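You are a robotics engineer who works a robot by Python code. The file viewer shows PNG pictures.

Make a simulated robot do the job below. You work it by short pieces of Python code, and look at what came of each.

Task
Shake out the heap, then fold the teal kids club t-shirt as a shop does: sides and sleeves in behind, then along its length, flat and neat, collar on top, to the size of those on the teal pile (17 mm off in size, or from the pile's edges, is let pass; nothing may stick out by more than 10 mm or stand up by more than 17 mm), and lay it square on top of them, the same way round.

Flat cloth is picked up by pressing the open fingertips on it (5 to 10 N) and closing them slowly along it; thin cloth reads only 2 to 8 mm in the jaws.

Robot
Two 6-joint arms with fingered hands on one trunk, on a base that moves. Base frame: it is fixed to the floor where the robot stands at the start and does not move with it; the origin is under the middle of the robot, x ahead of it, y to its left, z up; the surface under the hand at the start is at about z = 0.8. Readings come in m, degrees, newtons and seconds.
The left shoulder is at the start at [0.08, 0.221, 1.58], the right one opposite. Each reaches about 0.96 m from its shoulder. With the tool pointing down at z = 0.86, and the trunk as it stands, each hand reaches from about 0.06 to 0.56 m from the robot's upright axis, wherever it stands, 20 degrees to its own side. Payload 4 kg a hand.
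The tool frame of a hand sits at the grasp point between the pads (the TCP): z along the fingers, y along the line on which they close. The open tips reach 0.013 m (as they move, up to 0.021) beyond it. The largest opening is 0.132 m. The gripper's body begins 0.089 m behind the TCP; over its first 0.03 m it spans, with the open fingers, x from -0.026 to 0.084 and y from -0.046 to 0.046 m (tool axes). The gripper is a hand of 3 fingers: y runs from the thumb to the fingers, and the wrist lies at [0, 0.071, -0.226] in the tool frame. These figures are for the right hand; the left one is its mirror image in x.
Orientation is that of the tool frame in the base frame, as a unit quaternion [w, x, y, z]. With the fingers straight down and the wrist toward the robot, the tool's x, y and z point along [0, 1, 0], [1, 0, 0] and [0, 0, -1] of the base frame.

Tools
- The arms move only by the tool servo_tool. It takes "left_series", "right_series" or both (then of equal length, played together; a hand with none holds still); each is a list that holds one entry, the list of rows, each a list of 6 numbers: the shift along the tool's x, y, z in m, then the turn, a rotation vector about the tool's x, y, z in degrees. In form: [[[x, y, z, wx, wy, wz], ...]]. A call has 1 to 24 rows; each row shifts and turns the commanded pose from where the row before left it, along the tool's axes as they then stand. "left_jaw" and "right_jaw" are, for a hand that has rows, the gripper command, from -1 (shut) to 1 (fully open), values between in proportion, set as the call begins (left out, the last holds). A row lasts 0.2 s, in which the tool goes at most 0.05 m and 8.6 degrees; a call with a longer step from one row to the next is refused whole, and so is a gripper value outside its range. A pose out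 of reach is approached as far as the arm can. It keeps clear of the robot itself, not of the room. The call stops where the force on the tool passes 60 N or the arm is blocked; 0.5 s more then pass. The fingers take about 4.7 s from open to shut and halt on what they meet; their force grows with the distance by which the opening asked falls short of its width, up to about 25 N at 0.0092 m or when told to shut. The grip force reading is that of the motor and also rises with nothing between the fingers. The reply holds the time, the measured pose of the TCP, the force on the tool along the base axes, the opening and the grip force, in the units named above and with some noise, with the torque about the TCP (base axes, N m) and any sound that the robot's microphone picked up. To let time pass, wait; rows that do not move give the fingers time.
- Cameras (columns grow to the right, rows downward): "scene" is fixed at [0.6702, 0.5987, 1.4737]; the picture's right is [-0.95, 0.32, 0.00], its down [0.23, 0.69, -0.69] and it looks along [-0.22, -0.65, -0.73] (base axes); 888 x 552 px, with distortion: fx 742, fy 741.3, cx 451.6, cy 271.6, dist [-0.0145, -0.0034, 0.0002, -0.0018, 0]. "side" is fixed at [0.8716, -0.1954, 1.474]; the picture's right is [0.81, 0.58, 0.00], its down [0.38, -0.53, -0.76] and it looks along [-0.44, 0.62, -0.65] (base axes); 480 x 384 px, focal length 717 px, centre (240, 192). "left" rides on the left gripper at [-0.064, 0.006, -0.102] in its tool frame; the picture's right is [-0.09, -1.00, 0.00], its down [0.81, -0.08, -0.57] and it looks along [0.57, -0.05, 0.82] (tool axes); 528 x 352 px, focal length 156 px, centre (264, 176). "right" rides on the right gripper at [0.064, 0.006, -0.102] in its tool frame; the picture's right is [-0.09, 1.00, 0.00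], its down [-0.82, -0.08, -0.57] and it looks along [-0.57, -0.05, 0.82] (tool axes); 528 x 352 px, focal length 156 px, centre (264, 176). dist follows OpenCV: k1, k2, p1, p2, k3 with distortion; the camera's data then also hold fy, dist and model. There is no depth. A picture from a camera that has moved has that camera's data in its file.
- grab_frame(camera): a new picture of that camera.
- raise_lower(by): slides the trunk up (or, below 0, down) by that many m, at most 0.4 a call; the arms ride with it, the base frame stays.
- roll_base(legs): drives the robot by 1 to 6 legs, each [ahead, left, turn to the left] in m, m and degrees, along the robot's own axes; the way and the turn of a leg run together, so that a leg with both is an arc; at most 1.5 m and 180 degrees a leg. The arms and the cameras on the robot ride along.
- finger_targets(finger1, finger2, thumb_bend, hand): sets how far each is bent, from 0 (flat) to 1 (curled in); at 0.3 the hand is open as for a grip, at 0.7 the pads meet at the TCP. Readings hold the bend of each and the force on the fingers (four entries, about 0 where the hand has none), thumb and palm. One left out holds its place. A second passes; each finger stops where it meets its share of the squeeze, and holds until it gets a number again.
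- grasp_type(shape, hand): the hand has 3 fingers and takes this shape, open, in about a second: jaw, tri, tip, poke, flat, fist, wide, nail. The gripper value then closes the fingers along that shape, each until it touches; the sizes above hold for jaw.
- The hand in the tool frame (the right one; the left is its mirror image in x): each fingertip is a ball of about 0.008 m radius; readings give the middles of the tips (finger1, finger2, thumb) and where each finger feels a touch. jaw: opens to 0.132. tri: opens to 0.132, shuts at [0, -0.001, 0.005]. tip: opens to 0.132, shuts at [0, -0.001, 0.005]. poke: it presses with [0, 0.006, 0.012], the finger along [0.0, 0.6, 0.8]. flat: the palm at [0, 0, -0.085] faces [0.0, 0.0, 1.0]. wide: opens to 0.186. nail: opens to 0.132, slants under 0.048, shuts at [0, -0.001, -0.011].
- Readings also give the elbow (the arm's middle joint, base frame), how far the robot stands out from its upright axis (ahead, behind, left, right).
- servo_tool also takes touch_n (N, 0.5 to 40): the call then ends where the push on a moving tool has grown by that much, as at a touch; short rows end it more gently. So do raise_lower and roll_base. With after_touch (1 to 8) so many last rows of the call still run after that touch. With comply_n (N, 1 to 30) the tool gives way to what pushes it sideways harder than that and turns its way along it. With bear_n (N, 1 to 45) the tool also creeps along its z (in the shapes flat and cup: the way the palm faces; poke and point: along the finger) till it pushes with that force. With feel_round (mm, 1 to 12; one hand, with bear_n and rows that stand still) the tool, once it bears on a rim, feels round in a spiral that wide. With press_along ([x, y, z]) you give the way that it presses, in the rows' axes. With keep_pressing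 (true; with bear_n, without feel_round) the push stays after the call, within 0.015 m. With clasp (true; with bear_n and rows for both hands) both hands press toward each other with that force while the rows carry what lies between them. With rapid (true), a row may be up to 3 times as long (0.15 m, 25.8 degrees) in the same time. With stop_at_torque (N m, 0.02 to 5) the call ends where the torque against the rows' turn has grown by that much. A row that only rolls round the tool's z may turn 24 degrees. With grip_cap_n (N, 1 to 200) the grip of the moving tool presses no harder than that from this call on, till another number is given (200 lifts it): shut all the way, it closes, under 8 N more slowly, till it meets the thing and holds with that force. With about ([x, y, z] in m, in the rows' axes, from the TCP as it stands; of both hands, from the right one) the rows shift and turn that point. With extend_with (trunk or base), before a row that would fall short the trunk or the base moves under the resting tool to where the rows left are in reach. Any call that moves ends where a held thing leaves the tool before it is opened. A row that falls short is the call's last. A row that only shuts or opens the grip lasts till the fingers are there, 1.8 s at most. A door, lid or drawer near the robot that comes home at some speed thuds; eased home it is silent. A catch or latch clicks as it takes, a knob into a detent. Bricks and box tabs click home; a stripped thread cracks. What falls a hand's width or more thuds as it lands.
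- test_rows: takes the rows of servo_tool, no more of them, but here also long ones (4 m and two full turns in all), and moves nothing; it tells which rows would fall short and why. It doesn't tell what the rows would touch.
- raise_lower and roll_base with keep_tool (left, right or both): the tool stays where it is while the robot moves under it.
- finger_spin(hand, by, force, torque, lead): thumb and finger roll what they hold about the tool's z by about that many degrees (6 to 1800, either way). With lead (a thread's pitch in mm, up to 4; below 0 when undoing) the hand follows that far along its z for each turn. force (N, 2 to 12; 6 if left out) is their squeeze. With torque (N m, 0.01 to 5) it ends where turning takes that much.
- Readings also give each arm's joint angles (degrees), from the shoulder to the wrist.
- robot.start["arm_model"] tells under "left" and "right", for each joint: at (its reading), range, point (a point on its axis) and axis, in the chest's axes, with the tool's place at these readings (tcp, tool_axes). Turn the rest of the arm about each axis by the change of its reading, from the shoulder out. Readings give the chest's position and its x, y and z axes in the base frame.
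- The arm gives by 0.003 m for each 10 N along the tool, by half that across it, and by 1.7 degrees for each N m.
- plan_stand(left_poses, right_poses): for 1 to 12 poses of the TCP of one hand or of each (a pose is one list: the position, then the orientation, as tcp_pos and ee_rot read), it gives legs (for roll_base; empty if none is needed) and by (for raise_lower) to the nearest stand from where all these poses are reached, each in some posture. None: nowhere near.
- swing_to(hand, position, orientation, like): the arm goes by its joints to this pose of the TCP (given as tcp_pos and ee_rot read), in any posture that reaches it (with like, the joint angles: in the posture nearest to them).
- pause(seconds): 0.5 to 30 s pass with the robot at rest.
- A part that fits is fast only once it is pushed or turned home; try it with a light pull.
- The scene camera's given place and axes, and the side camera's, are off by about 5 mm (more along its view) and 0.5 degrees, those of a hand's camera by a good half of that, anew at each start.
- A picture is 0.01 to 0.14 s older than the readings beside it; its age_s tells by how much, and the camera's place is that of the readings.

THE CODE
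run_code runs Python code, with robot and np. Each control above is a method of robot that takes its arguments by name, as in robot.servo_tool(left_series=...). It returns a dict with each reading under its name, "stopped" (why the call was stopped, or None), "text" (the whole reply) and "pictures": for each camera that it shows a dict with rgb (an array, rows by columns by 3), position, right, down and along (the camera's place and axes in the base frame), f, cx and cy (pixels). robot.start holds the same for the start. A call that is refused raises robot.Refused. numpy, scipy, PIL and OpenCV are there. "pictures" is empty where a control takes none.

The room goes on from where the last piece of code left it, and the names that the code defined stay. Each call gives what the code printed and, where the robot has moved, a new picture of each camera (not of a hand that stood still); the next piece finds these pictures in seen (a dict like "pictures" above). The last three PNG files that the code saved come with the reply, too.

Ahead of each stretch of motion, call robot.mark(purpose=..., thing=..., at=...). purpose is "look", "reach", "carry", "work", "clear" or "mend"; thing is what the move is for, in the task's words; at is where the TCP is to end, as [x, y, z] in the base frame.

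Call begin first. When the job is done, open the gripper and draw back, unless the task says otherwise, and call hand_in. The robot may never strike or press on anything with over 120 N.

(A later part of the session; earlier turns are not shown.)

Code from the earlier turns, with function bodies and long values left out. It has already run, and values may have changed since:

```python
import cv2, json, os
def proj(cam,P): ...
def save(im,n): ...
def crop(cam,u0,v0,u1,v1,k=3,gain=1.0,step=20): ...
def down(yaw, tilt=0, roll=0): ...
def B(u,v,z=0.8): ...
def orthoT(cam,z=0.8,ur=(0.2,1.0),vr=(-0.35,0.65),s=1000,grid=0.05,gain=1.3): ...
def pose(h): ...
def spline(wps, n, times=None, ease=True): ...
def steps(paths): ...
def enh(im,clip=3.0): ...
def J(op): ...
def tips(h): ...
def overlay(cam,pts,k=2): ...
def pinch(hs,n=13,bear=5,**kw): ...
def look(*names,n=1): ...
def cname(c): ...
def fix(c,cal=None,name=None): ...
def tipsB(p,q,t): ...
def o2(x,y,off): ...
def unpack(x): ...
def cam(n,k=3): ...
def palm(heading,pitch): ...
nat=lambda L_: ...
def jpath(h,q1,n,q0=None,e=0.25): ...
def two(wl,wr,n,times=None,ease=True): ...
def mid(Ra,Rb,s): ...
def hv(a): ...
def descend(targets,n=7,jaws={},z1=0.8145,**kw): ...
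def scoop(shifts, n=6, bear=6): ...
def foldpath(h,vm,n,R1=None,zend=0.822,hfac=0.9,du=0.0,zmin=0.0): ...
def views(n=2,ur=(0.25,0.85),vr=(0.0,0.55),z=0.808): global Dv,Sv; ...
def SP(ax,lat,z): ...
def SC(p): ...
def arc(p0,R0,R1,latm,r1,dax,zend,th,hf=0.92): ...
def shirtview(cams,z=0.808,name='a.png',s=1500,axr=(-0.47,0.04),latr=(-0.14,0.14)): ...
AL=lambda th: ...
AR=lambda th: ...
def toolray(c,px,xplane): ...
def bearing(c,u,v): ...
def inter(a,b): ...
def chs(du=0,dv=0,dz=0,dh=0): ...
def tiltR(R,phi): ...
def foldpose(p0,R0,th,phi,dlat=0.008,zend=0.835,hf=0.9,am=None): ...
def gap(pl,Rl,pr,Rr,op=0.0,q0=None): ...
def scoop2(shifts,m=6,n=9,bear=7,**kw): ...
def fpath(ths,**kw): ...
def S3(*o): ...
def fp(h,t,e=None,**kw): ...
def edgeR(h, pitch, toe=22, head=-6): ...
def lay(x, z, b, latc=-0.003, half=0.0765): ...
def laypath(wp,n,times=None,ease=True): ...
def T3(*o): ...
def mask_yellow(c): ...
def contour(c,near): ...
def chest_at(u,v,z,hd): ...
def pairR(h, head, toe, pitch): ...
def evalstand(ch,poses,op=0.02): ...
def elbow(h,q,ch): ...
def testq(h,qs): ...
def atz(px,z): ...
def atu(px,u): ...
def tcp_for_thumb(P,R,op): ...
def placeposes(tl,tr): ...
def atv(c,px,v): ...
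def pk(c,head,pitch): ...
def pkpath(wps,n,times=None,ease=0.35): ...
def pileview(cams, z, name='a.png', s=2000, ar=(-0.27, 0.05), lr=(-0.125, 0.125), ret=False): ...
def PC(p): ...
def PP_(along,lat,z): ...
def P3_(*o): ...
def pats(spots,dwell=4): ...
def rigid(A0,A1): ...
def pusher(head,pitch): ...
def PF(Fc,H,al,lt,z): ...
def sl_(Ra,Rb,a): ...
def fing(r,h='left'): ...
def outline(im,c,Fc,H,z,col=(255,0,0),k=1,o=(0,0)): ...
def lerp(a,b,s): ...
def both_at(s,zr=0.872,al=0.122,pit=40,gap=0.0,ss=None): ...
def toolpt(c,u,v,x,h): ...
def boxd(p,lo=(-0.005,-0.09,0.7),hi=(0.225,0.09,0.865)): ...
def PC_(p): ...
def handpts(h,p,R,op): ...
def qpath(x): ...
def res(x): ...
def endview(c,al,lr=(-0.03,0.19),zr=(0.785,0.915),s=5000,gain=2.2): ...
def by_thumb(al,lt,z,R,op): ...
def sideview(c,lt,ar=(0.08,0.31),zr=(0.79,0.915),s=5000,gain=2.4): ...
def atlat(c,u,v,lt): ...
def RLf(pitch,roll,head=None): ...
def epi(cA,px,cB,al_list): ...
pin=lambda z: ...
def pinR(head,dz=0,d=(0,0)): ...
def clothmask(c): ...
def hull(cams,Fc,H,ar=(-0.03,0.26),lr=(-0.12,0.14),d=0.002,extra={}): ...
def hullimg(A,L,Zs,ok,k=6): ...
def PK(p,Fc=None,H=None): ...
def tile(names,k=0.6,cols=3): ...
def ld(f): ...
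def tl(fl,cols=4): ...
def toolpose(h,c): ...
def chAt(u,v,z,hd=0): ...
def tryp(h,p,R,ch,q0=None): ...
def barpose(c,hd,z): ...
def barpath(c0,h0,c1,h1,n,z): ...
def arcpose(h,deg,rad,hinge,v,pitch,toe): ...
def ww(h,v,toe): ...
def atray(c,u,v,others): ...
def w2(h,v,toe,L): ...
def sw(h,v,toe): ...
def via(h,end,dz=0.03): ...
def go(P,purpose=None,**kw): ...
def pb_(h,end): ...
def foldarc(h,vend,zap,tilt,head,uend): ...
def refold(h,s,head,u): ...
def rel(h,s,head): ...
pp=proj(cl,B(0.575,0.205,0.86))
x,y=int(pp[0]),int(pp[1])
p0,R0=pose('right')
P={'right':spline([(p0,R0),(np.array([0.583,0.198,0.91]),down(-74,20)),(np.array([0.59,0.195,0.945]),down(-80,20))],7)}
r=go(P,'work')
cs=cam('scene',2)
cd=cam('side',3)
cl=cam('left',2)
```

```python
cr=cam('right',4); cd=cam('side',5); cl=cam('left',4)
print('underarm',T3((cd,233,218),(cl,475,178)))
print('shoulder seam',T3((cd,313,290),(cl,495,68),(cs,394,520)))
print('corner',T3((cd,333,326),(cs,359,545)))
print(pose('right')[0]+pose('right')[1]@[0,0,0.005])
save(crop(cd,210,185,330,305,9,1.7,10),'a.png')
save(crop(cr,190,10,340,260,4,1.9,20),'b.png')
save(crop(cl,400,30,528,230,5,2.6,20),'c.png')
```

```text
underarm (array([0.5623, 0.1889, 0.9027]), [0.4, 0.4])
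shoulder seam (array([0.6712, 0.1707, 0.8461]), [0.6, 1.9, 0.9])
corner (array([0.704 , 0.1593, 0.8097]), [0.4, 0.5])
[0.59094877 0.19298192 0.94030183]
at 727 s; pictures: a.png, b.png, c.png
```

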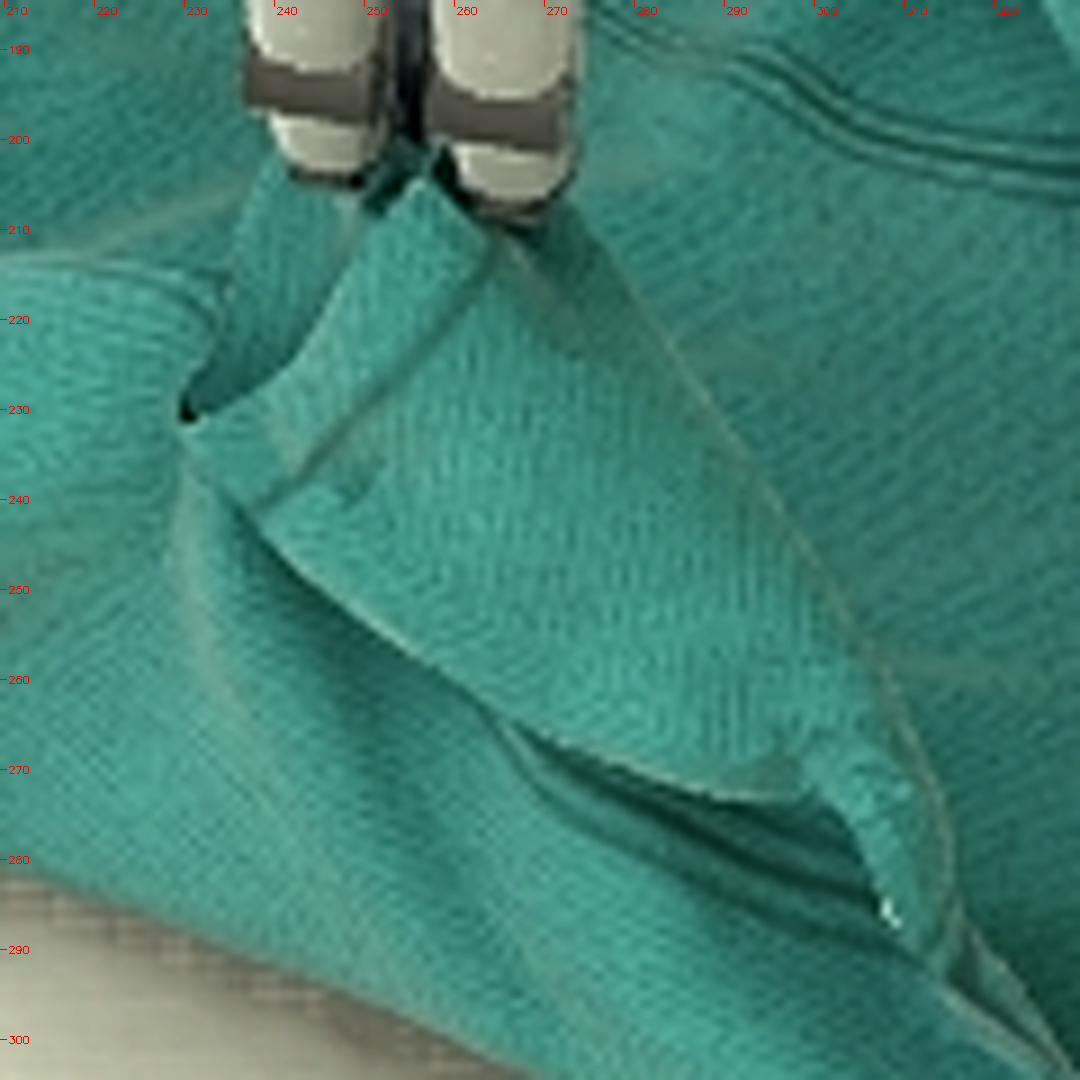

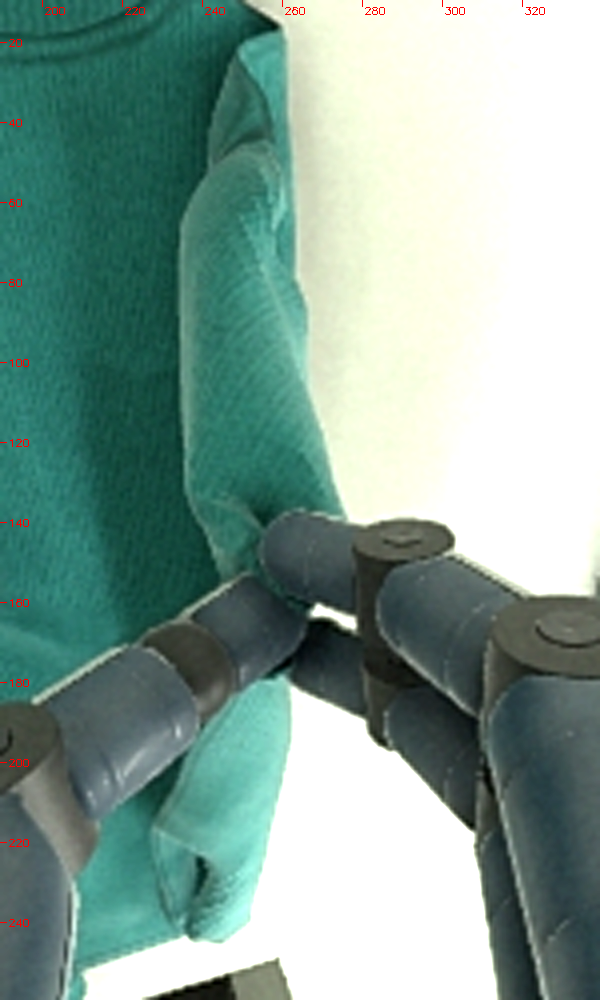

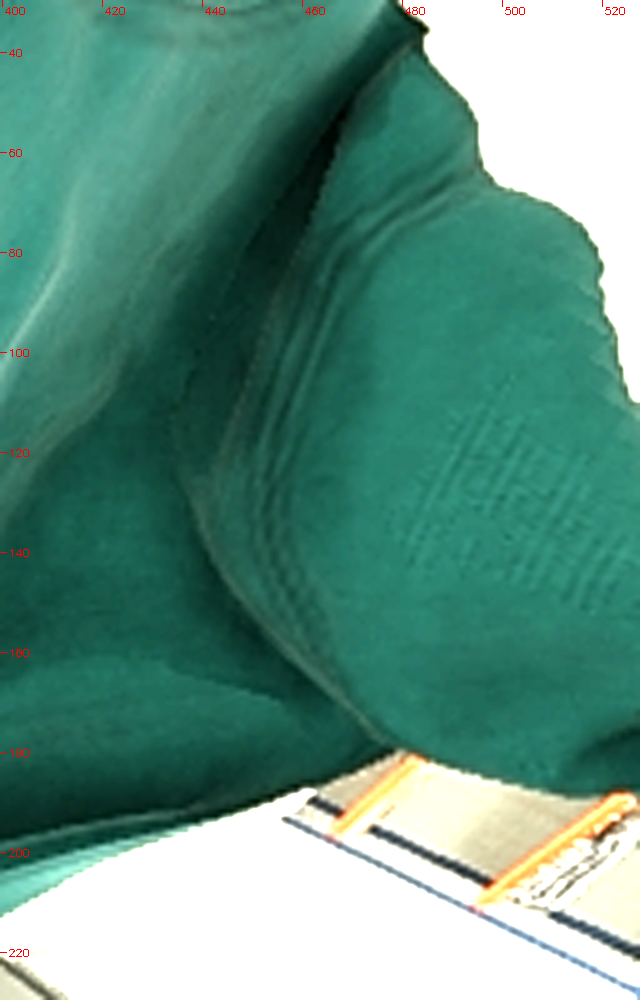

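```python
cs=cam('scene',4)
save(crop(cs,580,330,800,500,5,1.8,20),'a.png')
save(crop(cd,30,150,250,290,5,1.6,20),'b.png')
save(np.hstack([orthoT(cs,0.805,(0.24,0.76),(0.04,0.42),1700),orthoT(cd,0.805,(0.24,0.76),(0.04,0.42),1700)]),'c.png')
```

```text
at 727 s; pictures: a.png, b.png, c.png
```

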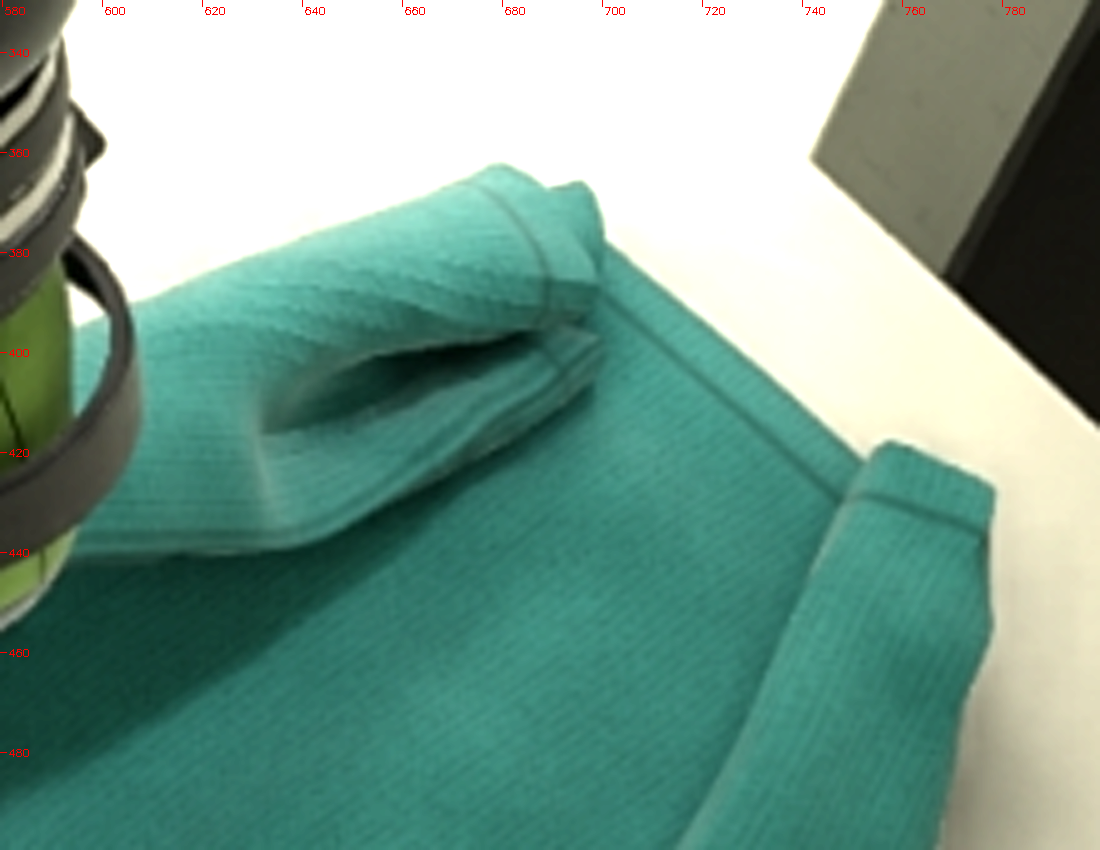

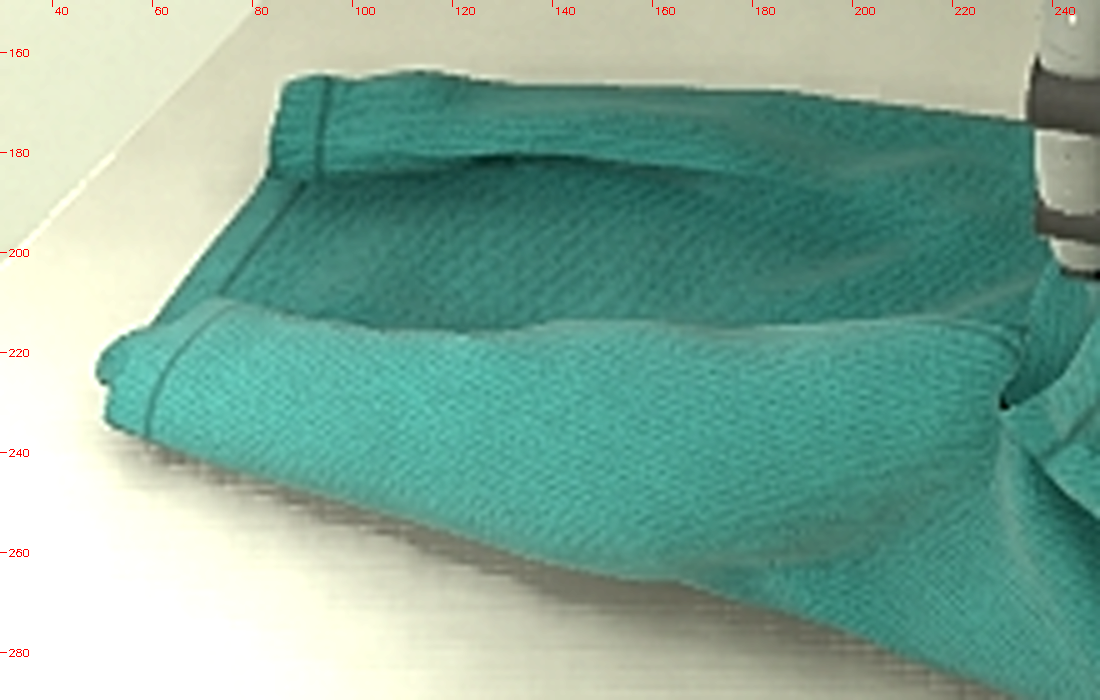

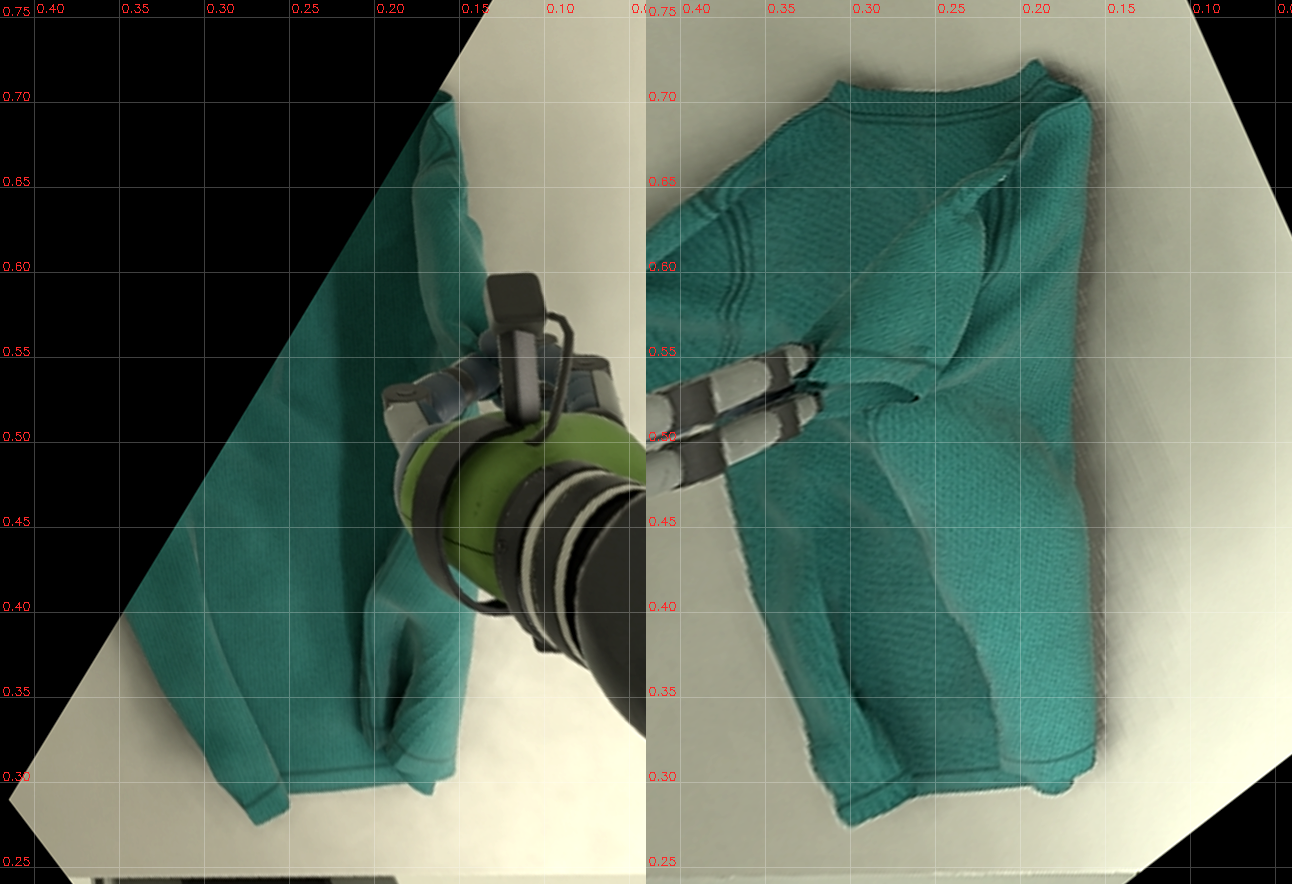

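```python
p0,R0=pose('right')
P={'right':spline([(p0,R0),(np.array([0.57,0.135,0.93]),down(-78,10)),(np.array([0.555,0.075,0.895]),down(-75,0))],10)}
r=go(P,'mend'); fing(r,'right')
cs=cam('scene',2); cd=cam('side',2); cl=cam('left',2)
save(crop(cs,340,280,800,552,2,1.6,20),'a.png')
save(crop(cd,0,140,400,384,3,1.5,20),'b.png')
save(np.hstack([orthoT(cs,0.805,(0.24,0.76),(0.0,0.38),1700),orthoT(cd,0.805,(0.24,0.76),(0.0,0.38),1700)]),'c.png')
```

```text
right 10 max step 0.0177 2.82
right maxerr 0.0000 at 5 qmin [ -27.    9.   89.   21. -107.   91.] qmax [  -6.   20.   97.   41. -102.  112.] maxdq 3.1 end [  -6.    9.   95.   41. -107.   91.]
arm gap [0.178 0.    6.    6.   ]
t 729.2 stopped None
  left uvz [0.5751 0.4406 0.8418] {'ft_force': [0.1, -0.3, 0.4], 'opening': 0.0, 'grasp_force': 25.0, 'joint angles': [24.5, 13.3, 0.0, 72.4, 60.7, -107.3, 75.8]}
  right uvz [0.5548 0.0752 0.8947] {'ft_force': [0.5, 0.1, 1.4], 'opening': 0.0, 'grasp_force': 25.5, 'joint angles': [-5.8, 8.1, 0.0, 95.9, 41.6, -106.8, 91.6]}
  err right [-0.0002  0.0002 -0.0003] 0.2
729.2 [0.71, 0.71, 0.7] [[0.0126, 0.0039, 0.0061], [-0.0122, 0.0043, 0.0068], [0.0, -0.0051, 0.0044]] [0.0, 0.0, 0.0, 0.1, 0.0, 0.1] 0.0 None
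at 733 s; pictures: scene, right, side, a.png, b.png, c.png
```

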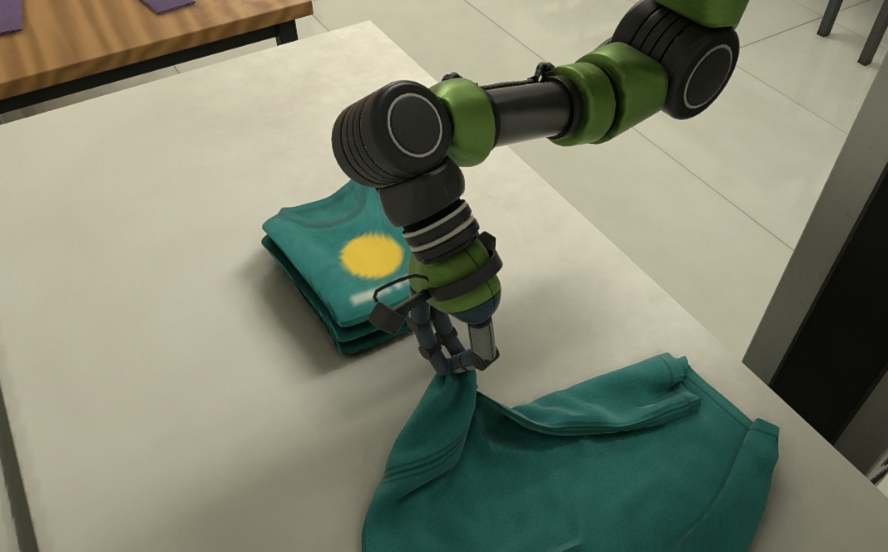

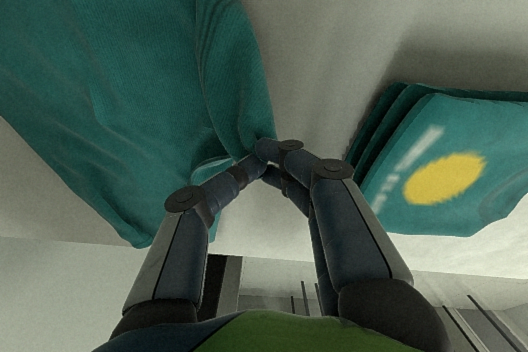

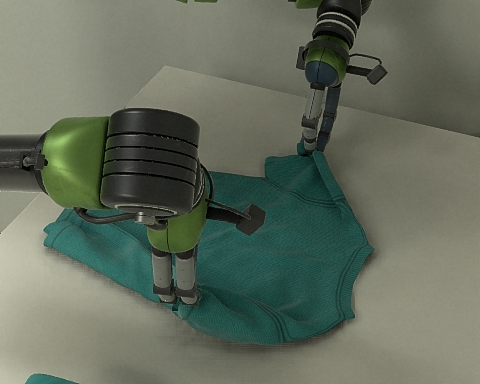

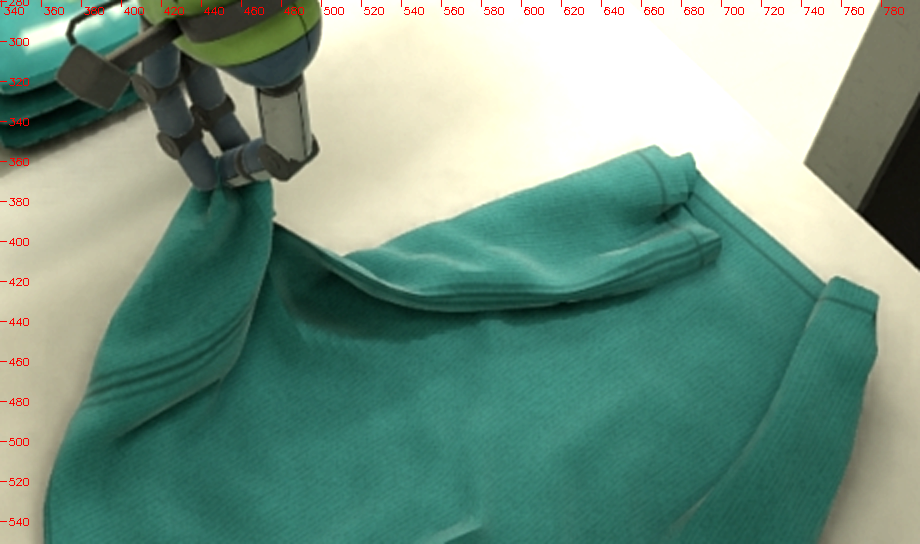

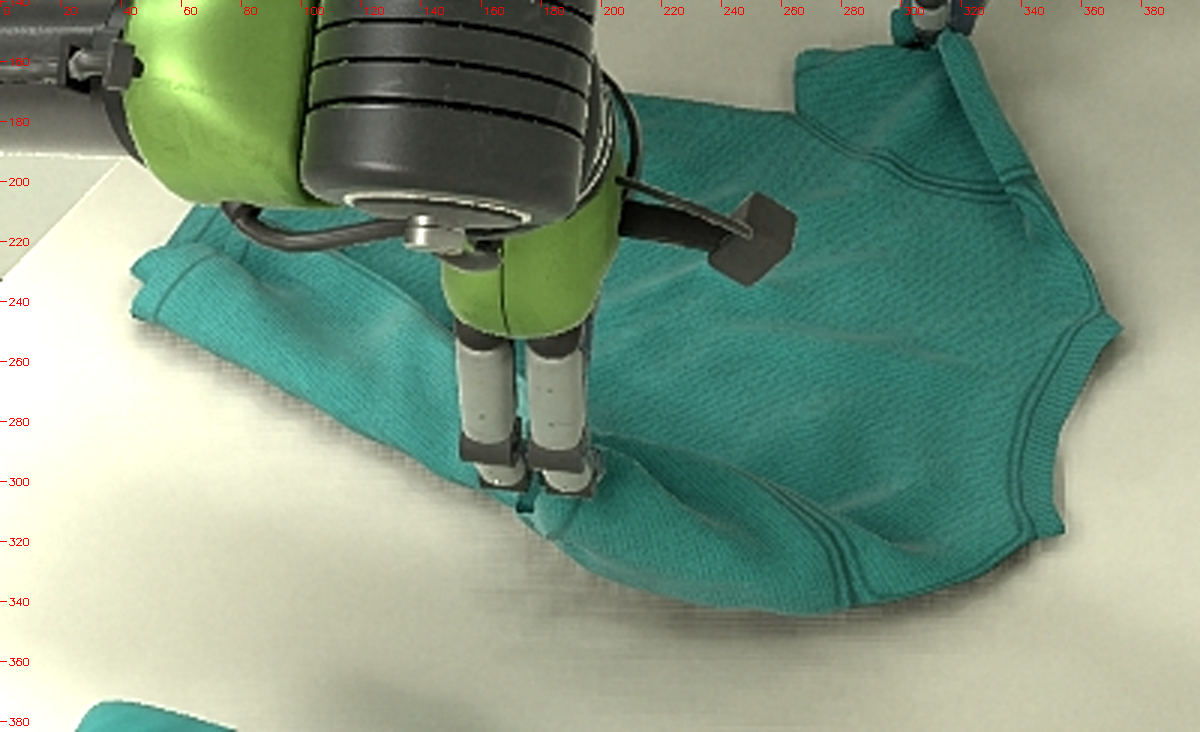

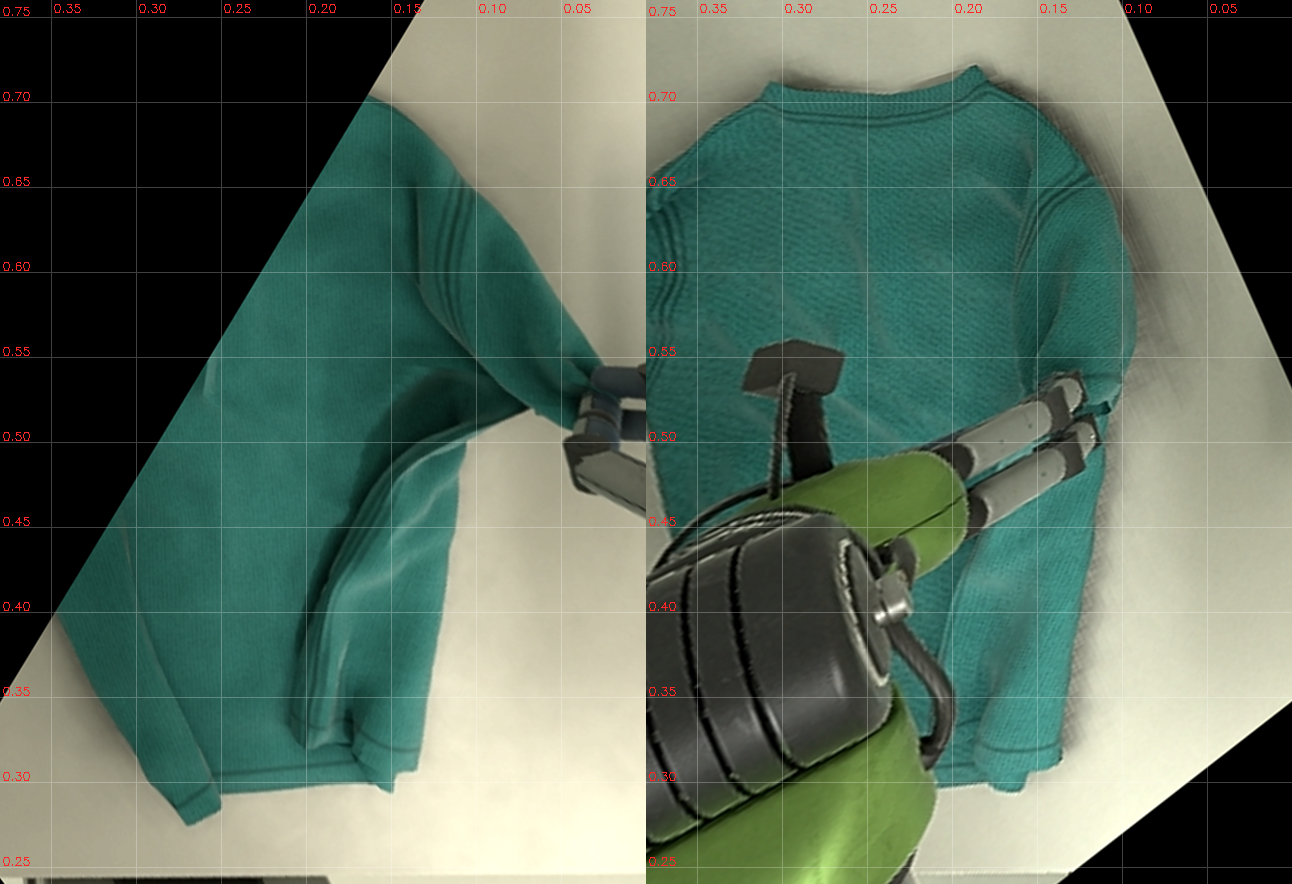

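```python
p0,R0=pose('right')
P={'right':spline([(p0,R0),(np.array([0.545,0.135,0.912]),down(-75,6)),(np.array([0.535,0.20,0.885]),down(-75,14)),(np.array([0.53,0.235,0.832]),down(-75,22))],14)}
r=go(P,'work'); fing(r,'right')
cs=cam('scene',2); cd=cam('side',2); cl=cam('left',2)
save(crop(cs,340,280,800,552,2,1.6,20),'a.png')
save(crop(cd,0,140,400,384,3,1.5,20),'b.png')
save(np.hstack([orthoT(cs,0.805,(0.24,0.76),(0.04,0.42),1700),orthoT(cd,0.805,(0.24,0.76),(0.04,0.42),1700)]),'c.png')
```

```text
right 14 max step 0.02 2.13
right maxerr 0.0000 at 7 qmin [ -37.    9.   77.   17. -106.   93.] qmax [ -7.  16.  98.  41. -86. 111.] maxdq 3.5 end [-37.  16.  77.  17. -86. 111.]
arm gap [ 0.104 13.     6.     3.   ]
t 736.5 stopped None
  left uvz [0.5749 0.4409 0.8418] {'ft_force': [0.5, -0.4, 0.5], 'opening': 0.0, 'grasp_force': 25.4, 'joint angles': [24.5, 13.3, 0.0, 72.4, 60.7, -107.3, 75.8]}
  right uvz [0.5299 0.2349 0.8324] {'ft_force': [0.1, 0.0, 0.6], 'opening': 0.0, 'grasp_force': 25.2, 'joint angles': [-37.4, 15.0, 0.0, 78.1, 16.6, -86.3, 111.8]}
  err right [-0.0001 -0.0001  0.0004] 0.2
736.5 [0.71, 0.71, 0.7] [[0.0126, 0.0039, 0.0061], [-0.0118, 0.006, 0.0061], [0.0, -0.0051, 0.0044]] [0.0, 0.0, 0.1, 0.1, 0.0, 0.0] 0.0 None
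at 737 s; pictures: scene, right, side, a.png, b.png, c.png
```

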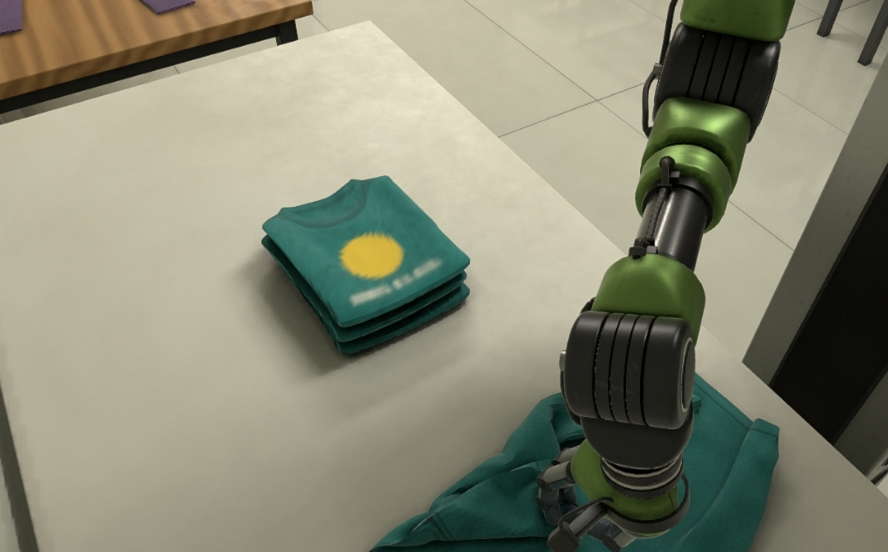

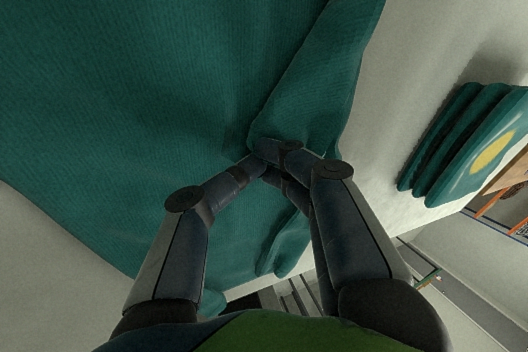

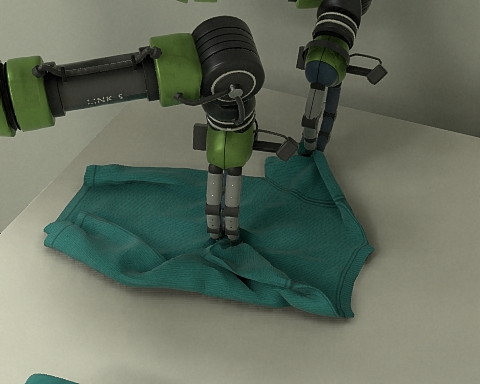

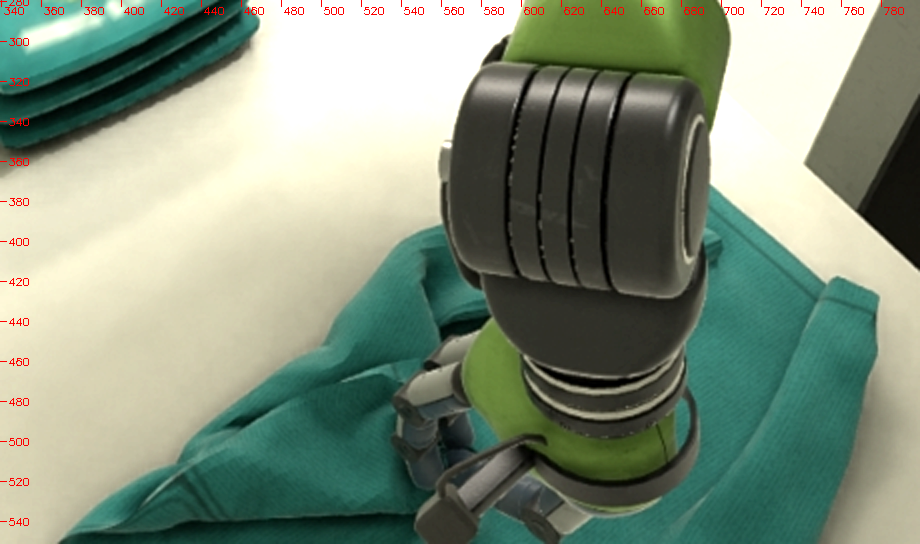

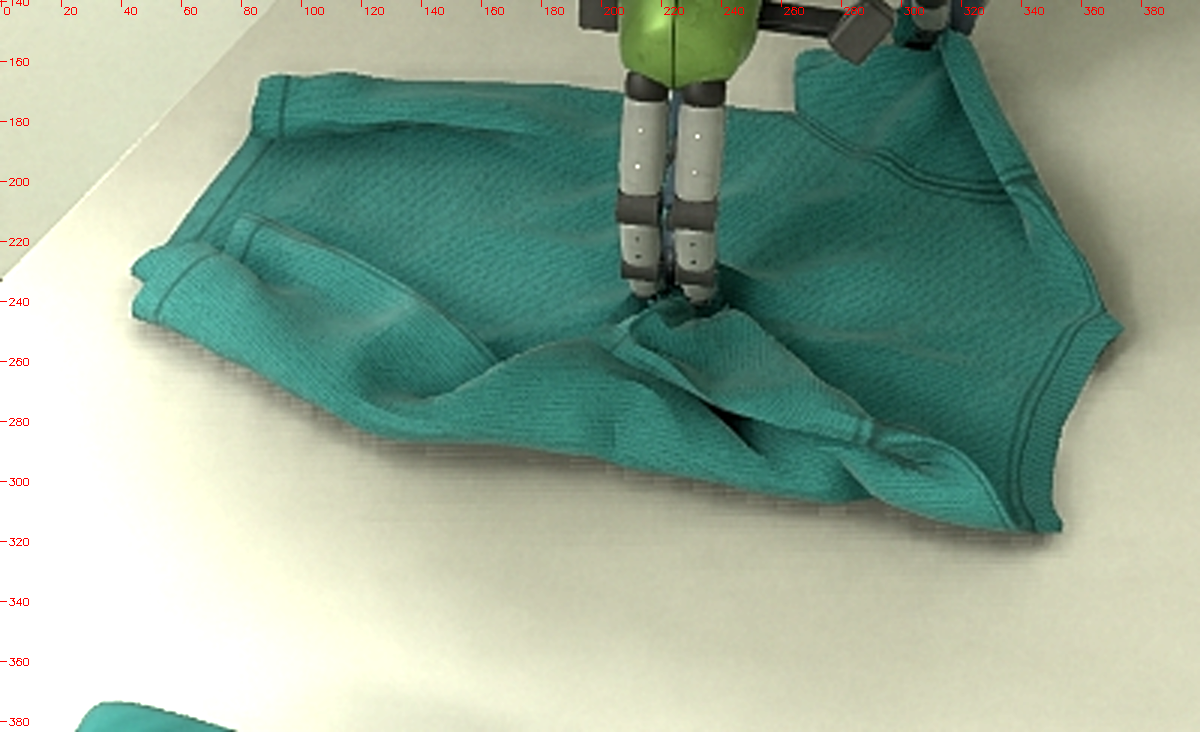

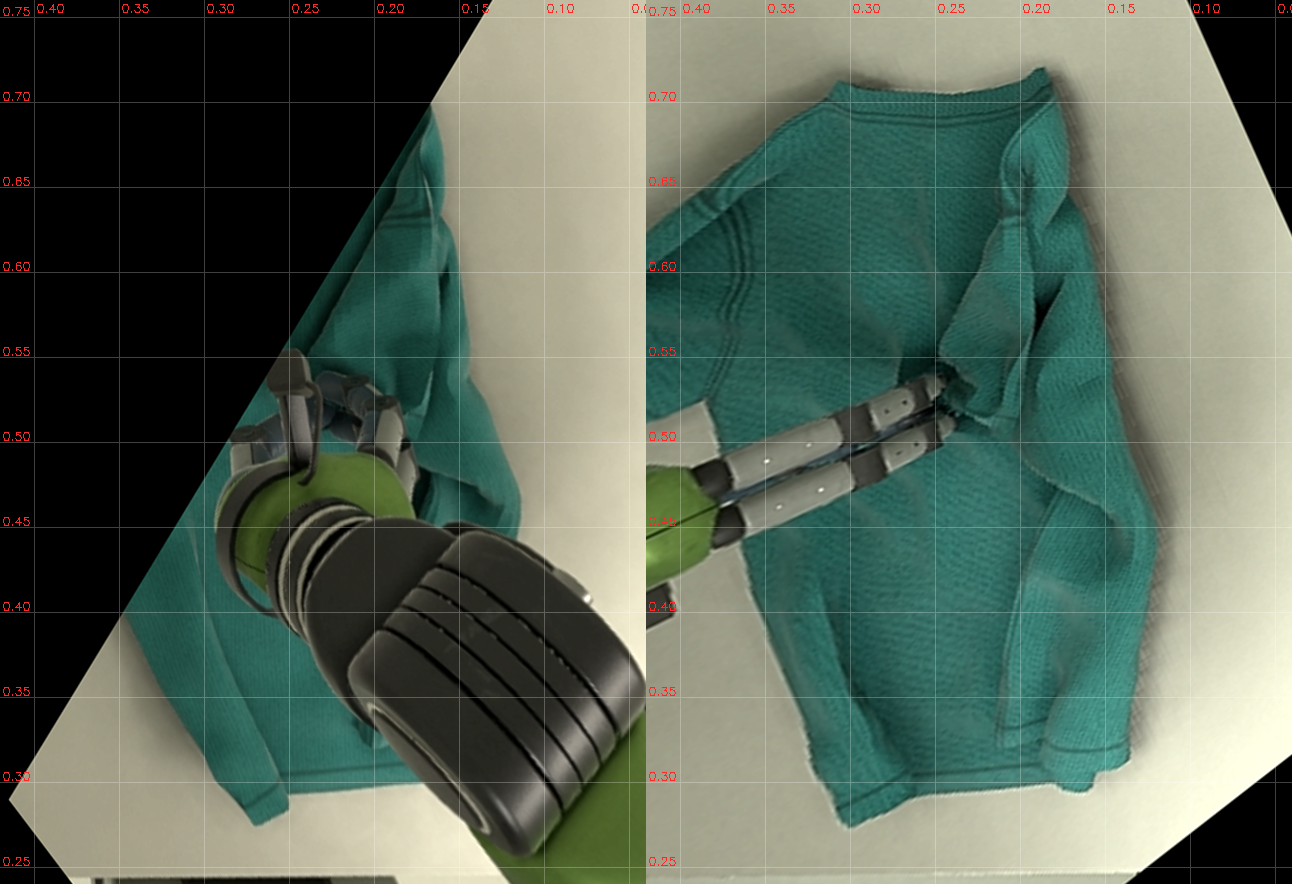

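```python
cd=cam('side',8); cs=cam('scene',6); cl=cam('left',6)
def enh(im):
    l=cv2.cvtColor(im,cv2.COLOR_RGB2LAB); cl_=cv2.createCLAHE(2.0,(4,4)); l[...,0]=cl_.apply(l[...,0]); return cv2.cvtColor(l,cv2.COLOR_LAB2RGB)
save(enh(crop(cd,150,220,360,330,6,1.5,20)),'a.png')
save(enh(crop(cs,370,380,590,552,5,1.8,20)),'b.png')
save(enh(crop(cl,330,20,500,240,5,1.8,20)),'c.png')
```

```text
at 737 s; pictures: a.png, b.png, c.png
```

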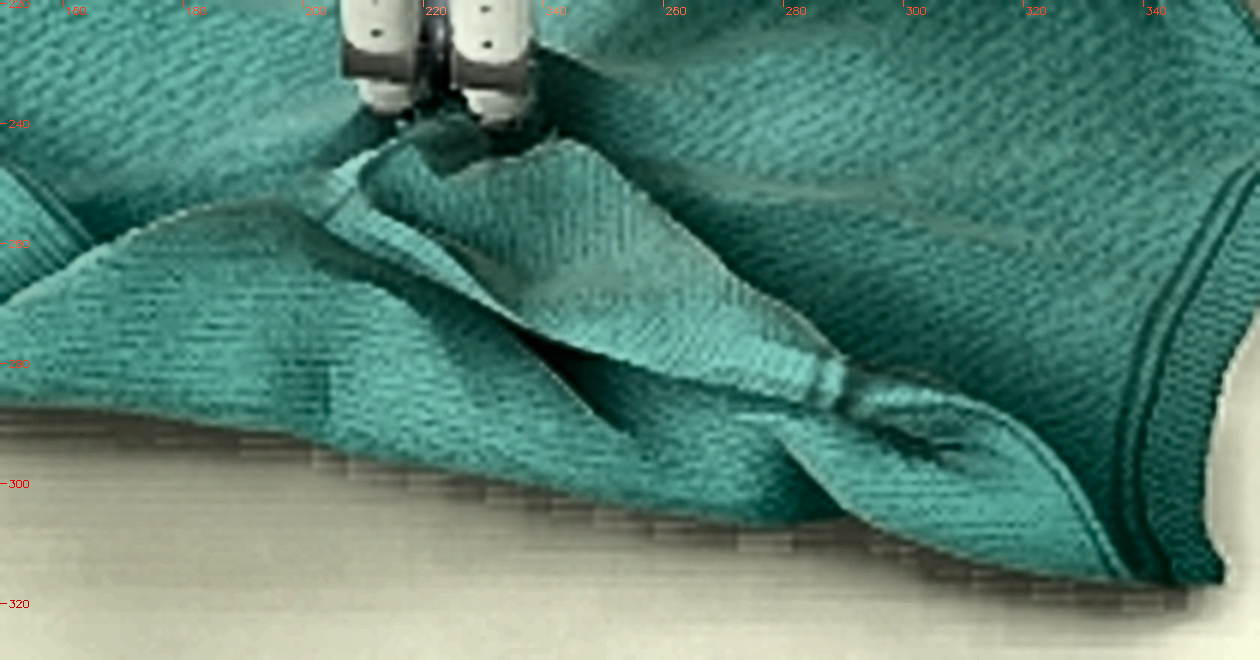

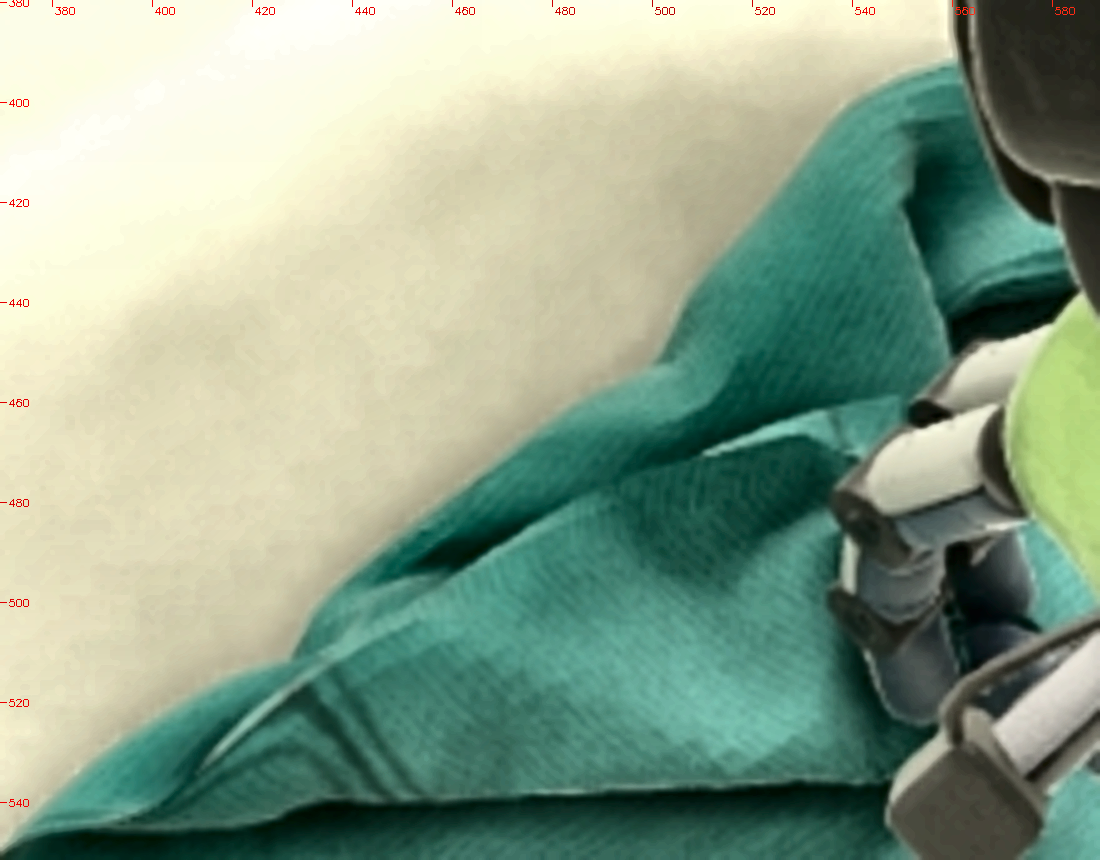

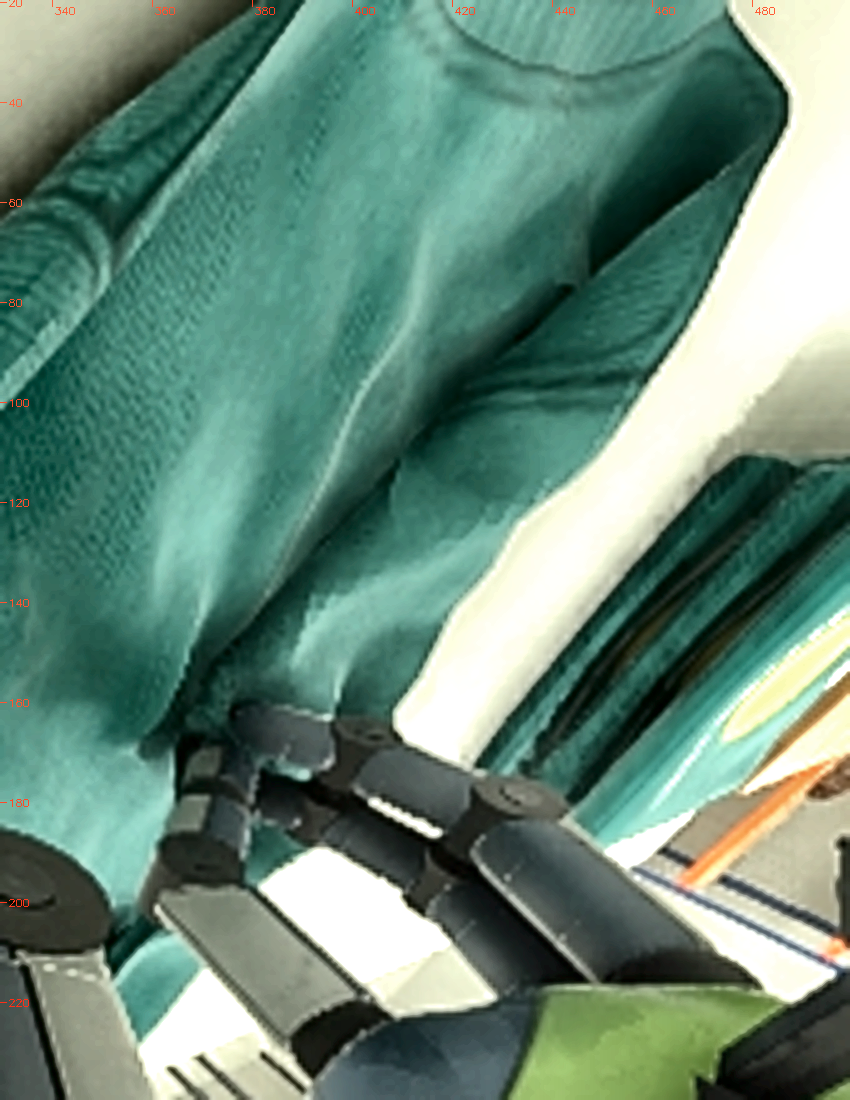

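```python
print(T3((cd,199,252),(cs,549,459)), T3((cd,287,286),(cs,432,513)))
p0,R0=pose('right')
P={'right':spline([(p0,R0),(p0+[0.002,0.008,0.008],R0),(np.array([0.535,0.235,0.88]),down(-82,14)),(np.array([0.535,0.205,0.905]),down(-88,4))],10,times=[0,3,7,10])}
r=go(P,'mend',right_jaw=J(0.04)); fing(r,'right')
cs=cam('scene',3); cd=cam('side',4); cl=cam('left',3); cr=cam('right',3)
save(crop(cd,150,200,360,330,6,1.5,20),'a.png')
save(crop(cs,370,380,620,552,4,1.8,20),'b.png')
save(np.hstack([crop(cl,330,20,500,240,4,1.8,20),crop(cr,190,20,360,240,4,1.8,20)]),'c.png')
```

```text
(array([0.5144, 0.1865, 0.8304]), [1.7, 2.2]) (array([0.6376, 0.1765, 0.8322]), [0.7, 0.9])
right 10 max step 0.0159 3.89
right maxerr 0.0000 at 1 qmin [-38.   9.  76.  17. -90. 112.] qmax [-25.  17.  96.  33. -86. 118.] maxdq 3.7 end [-25.   9.  96.  33. -90. 117.]
arm gap [0.098 2.    6.    3.   ]
t 739.6 stopped None
  left uvz [0.5751 0.4409 0.8417] {'ft_force': [0.4, -0.3, 0.6], 'opening': 0.0, 'grasp_force': 24.9, 'joint angles': [24.5, 13.3, 0.0, 72.4, 60.7, -107.3, 75.8]}
  right uvz [0.5347 0.2053 0.9047] {'ft_force': [0.6, 0.4, 0.4], 'opening': 0.0403, 'grasp_force': 0.0, 'joint angles': [-25.4, 8.6, 0.0, 97.6, 32.9, -90.2, 117.3]}
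  err right [-0.0003  0.0003 -0.0003] 0.5
739.6 [0.58, 0.58, 0.58] [[0.0115, 0.0278, 0.0048], [-0.0121, 0.0282, 0.0054], [0.0001, -0.0293, 0.004]] [0.1, 0.1, 0.0, 0.0, 0.0, 0.0] 0.0403 None
at 740 s; pictures: scene, right, side, a.png, b.png, c.png
```

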